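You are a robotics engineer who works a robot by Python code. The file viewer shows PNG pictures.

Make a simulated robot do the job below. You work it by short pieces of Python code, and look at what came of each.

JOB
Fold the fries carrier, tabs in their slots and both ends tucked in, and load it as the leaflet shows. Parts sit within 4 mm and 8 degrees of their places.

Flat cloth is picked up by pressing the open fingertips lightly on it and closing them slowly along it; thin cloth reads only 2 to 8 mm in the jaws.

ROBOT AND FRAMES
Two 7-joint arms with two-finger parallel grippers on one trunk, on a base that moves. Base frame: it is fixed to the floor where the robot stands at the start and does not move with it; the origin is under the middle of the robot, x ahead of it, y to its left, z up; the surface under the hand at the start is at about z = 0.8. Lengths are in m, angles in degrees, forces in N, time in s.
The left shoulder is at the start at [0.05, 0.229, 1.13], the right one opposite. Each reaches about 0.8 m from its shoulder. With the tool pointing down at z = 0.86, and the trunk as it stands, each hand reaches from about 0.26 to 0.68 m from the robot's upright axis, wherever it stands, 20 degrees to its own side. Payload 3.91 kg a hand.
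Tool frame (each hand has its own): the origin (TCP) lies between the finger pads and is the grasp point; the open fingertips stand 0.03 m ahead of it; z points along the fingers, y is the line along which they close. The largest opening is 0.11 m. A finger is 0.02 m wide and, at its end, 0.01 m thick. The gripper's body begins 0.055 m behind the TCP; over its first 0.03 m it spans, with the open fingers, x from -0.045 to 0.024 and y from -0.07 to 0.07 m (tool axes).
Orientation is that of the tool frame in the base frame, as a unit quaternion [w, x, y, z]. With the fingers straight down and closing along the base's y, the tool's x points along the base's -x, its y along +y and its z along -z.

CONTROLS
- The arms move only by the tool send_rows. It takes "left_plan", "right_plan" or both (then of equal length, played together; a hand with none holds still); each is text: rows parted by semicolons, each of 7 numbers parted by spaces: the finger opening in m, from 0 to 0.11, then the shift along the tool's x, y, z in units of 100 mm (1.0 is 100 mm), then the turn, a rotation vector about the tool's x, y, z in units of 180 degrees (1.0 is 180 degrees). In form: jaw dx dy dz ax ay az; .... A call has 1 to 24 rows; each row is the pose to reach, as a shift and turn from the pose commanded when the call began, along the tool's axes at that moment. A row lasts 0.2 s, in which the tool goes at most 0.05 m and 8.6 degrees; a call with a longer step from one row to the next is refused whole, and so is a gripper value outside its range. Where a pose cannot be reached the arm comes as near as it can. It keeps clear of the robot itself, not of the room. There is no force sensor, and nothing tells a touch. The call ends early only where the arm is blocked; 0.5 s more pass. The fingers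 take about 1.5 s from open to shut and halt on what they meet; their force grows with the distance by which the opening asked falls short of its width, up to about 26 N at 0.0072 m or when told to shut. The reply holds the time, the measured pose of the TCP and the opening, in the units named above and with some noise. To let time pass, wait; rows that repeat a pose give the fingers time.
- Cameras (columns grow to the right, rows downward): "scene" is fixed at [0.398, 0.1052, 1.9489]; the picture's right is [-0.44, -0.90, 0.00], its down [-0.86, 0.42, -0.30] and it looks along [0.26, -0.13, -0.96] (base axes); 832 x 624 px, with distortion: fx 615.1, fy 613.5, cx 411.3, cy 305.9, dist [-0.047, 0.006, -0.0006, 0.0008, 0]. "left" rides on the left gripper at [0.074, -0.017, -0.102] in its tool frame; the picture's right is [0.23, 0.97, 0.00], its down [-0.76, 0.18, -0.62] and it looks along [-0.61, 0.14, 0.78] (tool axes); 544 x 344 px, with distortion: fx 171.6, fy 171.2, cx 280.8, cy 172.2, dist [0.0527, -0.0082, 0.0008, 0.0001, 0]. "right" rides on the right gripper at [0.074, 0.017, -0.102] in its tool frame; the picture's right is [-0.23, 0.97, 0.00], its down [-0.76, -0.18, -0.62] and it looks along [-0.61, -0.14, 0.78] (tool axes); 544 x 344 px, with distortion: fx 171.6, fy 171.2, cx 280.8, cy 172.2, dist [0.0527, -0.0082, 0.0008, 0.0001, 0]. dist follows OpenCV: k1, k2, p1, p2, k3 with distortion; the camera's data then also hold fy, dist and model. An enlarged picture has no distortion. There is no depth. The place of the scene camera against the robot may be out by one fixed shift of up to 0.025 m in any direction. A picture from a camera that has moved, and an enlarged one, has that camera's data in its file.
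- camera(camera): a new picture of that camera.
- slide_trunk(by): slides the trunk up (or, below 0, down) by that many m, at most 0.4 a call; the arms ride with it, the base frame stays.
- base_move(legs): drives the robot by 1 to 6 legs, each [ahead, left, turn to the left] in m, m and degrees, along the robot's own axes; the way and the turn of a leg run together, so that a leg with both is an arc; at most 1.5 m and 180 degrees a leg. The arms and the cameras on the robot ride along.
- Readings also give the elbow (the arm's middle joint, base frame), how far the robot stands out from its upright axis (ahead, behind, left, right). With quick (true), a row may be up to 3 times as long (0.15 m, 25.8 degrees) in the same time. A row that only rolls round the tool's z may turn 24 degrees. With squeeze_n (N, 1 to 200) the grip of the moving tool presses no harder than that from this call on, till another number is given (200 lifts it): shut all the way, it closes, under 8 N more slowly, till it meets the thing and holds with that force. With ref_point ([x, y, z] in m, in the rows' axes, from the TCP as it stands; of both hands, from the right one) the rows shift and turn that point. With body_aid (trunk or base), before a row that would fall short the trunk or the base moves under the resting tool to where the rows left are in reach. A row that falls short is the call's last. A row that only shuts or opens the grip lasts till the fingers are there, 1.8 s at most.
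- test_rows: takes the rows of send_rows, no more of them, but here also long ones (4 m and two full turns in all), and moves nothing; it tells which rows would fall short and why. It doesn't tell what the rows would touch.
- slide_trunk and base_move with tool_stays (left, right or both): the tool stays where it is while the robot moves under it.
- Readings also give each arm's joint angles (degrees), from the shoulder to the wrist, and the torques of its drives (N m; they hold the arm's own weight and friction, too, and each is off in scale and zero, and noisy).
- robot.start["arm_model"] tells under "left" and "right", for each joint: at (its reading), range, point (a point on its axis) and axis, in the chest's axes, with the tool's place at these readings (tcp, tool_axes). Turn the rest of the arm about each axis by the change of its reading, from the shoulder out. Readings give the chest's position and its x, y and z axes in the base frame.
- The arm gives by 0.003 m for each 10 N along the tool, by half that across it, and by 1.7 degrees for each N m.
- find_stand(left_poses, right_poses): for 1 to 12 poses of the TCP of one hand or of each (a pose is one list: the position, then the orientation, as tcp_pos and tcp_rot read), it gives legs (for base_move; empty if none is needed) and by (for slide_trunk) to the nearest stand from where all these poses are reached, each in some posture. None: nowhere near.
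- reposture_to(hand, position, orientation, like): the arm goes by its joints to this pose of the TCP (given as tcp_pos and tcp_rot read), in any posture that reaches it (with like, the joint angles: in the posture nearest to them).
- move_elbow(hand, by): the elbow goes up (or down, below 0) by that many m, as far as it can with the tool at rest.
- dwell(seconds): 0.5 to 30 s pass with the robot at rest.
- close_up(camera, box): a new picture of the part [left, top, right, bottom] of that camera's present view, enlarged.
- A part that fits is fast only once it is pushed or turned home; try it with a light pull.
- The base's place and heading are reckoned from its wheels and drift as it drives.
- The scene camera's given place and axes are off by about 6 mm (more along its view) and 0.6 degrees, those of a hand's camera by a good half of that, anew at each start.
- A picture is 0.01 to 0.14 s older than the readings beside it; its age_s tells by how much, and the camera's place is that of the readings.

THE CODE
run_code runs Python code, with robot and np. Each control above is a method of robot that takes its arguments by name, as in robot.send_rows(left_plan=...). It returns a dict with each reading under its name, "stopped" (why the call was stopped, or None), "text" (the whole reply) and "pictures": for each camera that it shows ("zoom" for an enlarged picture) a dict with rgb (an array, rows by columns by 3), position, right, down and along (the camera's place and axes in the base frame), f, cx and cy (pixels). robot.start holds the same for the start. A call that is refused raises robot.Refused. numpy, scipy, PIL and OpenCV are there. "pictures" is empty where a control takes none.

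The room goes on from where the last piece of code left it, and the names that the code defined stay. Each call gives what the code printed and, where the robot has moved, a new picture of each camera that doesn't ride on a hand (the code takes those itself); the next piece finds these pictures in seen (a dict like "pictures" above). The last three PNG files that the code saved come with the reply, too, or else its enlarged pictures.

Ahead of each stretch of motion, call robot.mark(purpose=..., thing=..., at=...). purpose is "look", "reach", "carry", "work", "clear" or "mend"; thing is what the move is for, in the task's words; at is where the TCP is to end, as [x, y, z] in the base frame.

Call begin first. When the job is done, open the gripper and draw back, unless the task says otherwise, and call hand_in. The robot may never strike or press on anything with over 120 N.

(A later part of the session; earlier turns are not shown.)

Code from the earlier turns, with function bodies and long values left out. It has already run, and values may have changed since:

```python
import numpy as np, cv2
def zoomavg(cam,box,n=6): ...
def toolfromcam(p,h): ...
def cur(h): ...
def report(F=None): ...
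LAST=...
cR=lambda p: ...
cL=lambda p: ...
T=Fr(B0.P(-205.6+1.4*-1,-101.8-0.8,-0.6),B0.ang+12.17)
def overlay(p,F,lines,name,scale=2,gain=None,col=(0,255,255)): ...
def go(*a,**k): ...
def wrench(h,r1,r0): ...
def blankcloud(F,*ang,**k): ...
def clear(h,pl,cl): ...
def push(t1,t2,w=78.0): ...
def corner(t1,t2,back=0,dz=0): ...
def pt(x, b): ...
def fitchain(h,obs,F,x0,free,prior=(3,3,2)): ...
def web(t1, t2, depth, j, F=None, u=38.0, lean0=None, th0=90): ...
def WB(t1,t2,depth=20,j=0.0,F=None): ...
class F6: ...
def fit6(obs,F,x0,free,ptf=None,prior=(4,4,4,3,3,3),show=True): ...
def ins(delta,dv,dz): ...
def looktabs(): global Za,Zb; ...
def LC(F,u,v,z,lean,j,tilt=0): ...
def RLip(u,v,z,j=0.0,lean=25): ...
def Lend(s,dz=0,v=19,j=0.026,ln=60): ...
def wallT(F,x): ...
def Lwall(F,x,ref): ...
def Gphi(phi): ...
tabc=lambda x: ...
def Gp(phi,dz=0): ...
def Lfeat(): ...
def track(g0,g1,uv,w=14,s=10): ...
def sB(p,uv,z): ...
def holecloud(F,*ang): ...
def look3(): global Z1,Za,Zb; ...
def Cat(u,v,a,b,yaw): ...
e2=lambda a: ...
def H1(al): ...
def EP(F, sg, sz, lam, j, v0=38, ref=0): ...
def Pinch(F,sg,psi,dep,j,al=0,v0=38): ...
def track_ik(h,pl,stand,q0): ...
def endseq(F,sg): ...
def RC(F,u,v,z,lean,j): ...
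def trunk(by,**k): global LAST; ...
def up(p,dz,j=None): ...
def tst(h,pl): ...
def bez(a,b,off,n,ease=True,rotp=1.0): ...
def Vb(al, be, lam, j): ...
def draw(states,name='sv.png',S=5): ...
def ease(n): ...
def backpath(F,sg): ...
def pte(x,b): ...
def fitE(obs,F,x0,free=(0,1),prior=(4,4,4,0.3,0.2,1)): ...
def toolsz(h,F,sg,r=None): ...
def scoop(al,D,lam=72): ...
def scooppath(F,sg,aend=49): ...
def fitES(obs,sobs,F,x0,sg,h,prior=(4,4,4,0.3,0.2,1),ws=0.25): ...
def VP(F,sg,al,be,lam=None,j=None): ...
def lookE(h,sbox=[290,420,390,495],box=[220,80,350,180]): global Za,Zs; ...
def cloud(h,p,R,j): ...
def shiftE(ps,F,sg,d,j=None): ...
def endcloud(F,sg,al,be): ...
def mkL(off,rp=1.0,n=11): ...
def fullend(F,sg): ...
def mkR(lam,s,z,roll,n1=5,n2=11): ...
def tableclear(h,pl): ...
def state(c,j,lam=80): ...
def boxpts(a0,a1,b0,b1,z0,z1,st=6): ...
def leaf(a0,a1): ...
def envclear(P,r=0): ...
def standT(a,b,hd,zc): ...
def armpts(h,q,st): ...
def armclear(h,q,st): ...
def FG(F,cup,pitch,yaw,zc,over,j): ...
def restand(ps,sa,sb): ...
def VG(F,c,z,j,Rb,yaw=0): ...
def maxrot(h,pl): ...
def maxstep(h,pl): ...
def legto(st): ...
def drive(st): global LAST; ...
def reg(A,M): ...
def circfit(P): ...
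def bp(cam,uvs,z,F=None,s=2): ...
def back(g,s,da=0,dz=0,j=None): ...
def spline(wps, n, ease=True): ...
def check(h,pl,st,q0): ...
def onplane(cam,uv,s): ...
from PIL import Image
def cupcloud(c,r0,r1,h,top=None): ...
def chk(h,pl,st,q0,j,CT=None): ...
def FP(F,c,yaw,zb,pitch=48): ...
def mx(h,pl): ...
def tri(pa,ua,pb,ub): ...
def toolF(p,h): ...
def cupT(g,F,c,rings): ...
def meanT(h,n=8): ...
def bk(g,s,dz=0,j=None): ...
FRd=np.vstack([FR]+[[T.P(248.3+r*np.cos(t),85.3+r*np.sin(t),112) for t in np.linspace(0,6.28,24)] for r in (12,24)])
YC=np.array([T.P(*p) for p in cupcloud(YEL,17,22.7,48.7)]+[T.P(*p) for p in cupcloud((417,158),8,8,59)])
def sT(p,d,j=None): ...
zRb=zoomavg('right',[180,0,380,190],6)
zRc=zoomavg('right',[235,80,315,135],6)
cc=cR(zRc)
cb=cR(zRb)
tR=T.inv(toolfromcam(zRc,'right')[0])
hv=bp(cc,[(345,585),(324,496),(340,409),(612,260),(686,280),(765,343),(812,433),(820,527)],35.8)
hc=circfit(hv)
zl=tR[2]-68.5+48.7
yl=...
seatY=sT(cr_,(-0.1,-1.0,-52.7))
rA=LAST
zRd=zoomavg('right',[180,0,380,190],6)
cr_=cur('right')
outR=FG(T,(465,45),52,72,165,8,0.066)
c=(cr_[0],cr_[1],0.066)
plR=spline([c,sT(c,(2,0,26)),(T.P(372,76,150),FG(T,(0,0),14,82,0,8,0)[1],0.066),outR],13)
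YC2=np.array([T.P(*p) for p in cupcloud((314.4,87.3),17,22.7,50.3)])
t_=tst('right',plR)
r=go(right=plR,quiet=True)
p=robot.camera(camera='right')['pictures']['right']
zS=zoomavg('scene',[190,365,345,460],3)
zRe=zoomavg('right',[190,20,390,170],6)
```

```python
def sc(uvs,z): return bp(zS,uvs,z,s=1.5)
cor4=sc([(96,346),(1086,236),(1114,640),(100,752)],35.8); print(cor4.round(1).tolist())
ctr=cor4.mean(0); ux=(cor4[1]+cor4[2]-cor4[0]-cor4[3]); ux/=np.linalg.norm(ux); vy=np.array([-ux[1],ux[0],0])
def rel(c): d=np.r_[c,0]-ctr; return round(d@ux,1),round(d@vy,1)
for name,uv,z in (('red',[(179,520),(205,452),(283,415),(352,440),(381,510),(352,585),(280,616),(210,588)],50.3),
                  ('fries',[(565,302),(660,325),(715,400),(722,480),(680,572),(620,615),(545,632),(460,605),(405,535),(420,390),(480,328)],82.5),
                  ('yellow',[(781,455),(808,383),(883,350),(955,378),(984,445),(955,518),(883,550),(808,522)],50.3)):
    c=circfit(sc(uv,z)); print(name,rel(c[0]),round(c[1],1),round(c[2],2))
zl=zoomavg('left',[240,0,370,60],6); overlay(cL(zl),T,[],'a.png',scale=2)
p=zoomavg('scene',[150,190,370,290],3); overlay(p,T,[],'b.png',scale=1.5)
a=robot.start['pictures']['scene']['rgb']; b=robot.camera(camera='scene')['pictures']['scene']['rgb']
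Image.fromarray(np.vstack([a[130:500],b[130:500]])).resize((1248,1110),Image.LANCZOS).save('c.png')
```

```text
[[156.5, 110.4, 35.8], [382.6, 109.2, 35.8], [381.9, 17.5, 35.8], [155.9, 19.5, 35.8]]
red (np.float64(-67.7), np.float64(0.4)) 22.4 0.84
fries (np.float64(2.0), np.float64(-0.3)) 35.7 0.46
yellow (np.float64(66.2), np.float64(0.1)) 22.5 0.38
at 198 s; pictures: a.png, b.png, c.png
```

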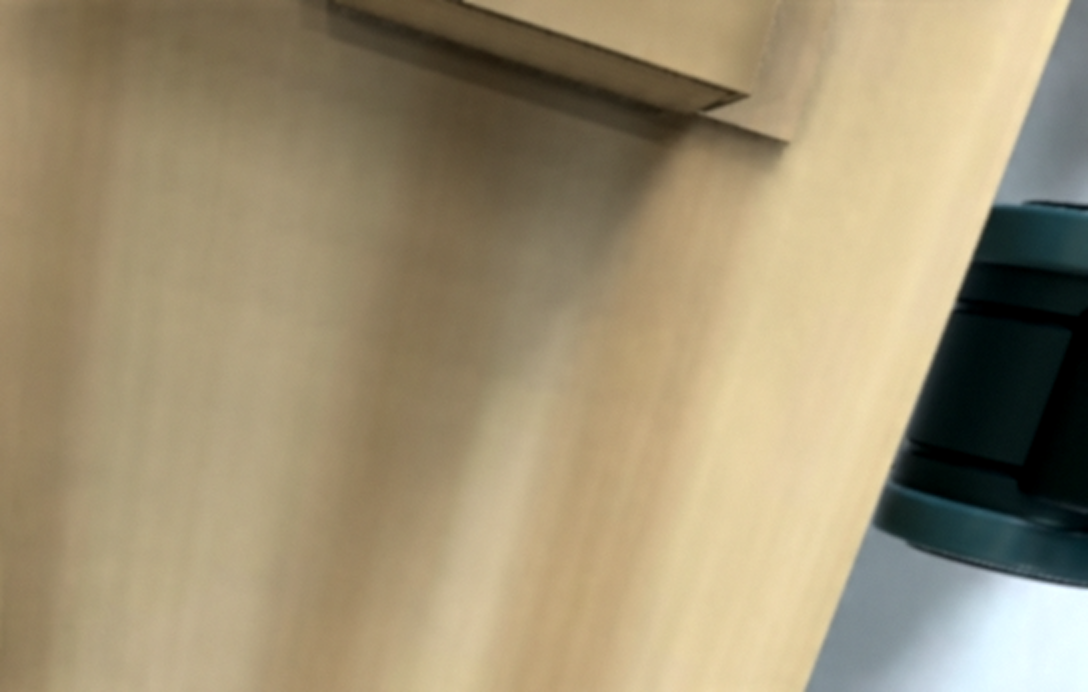

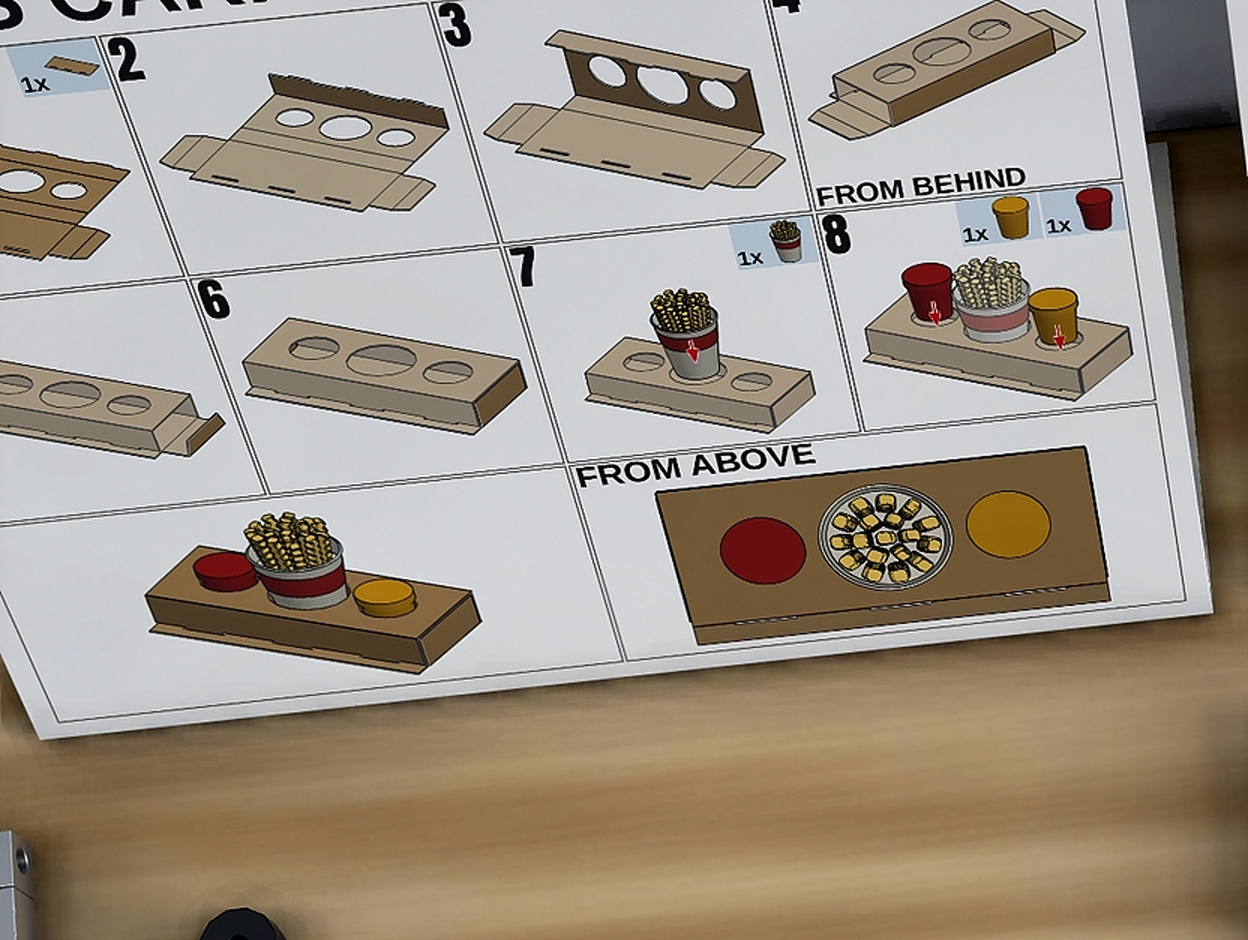

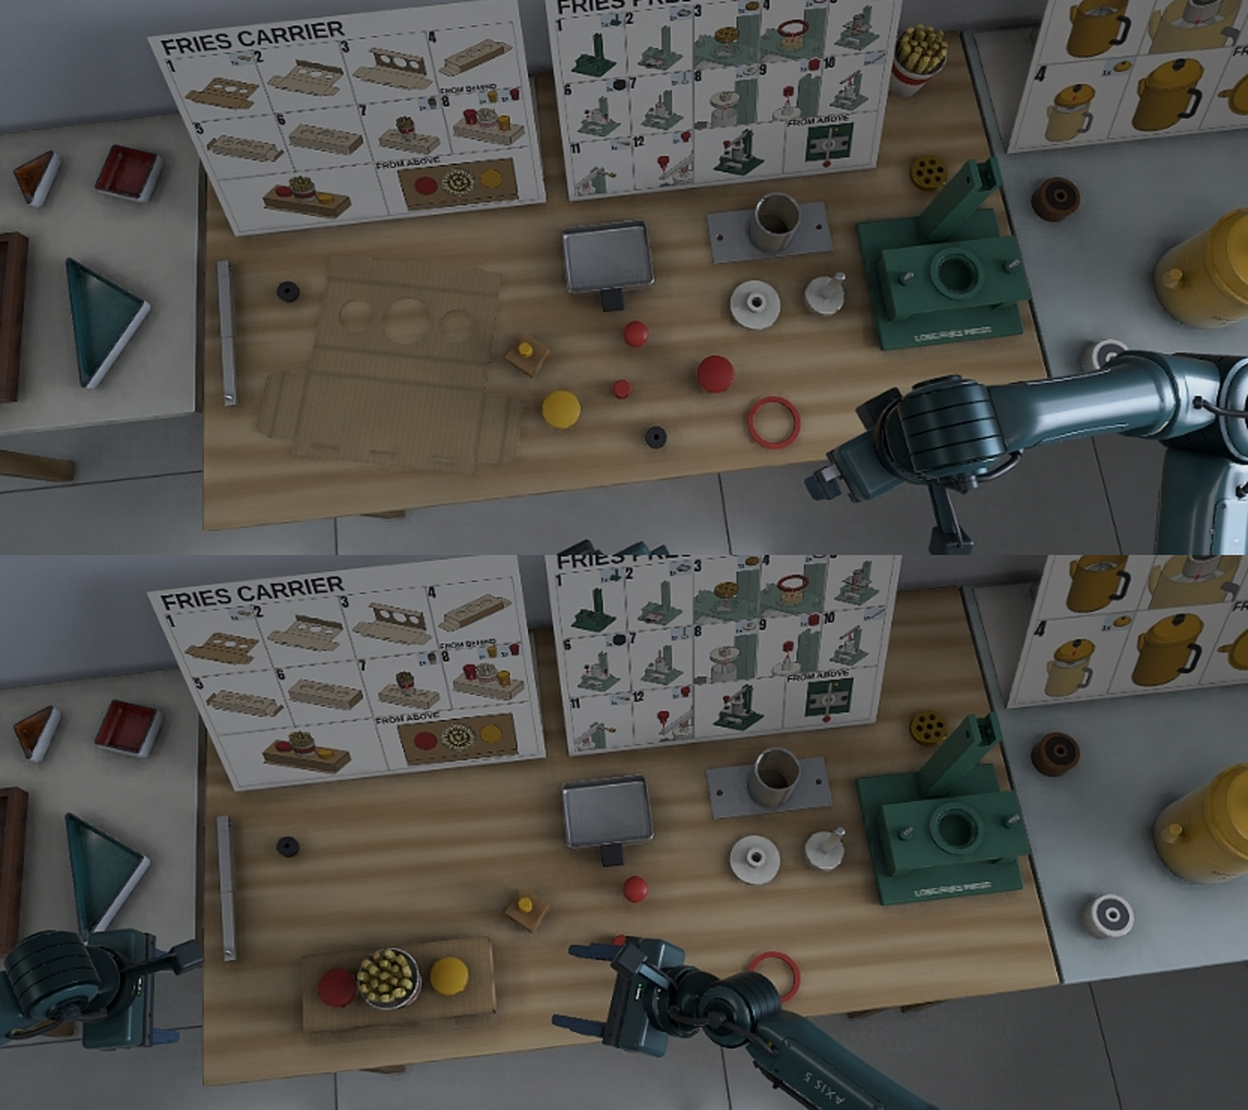

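Request:
hand_in()

```text
Handed in.
```

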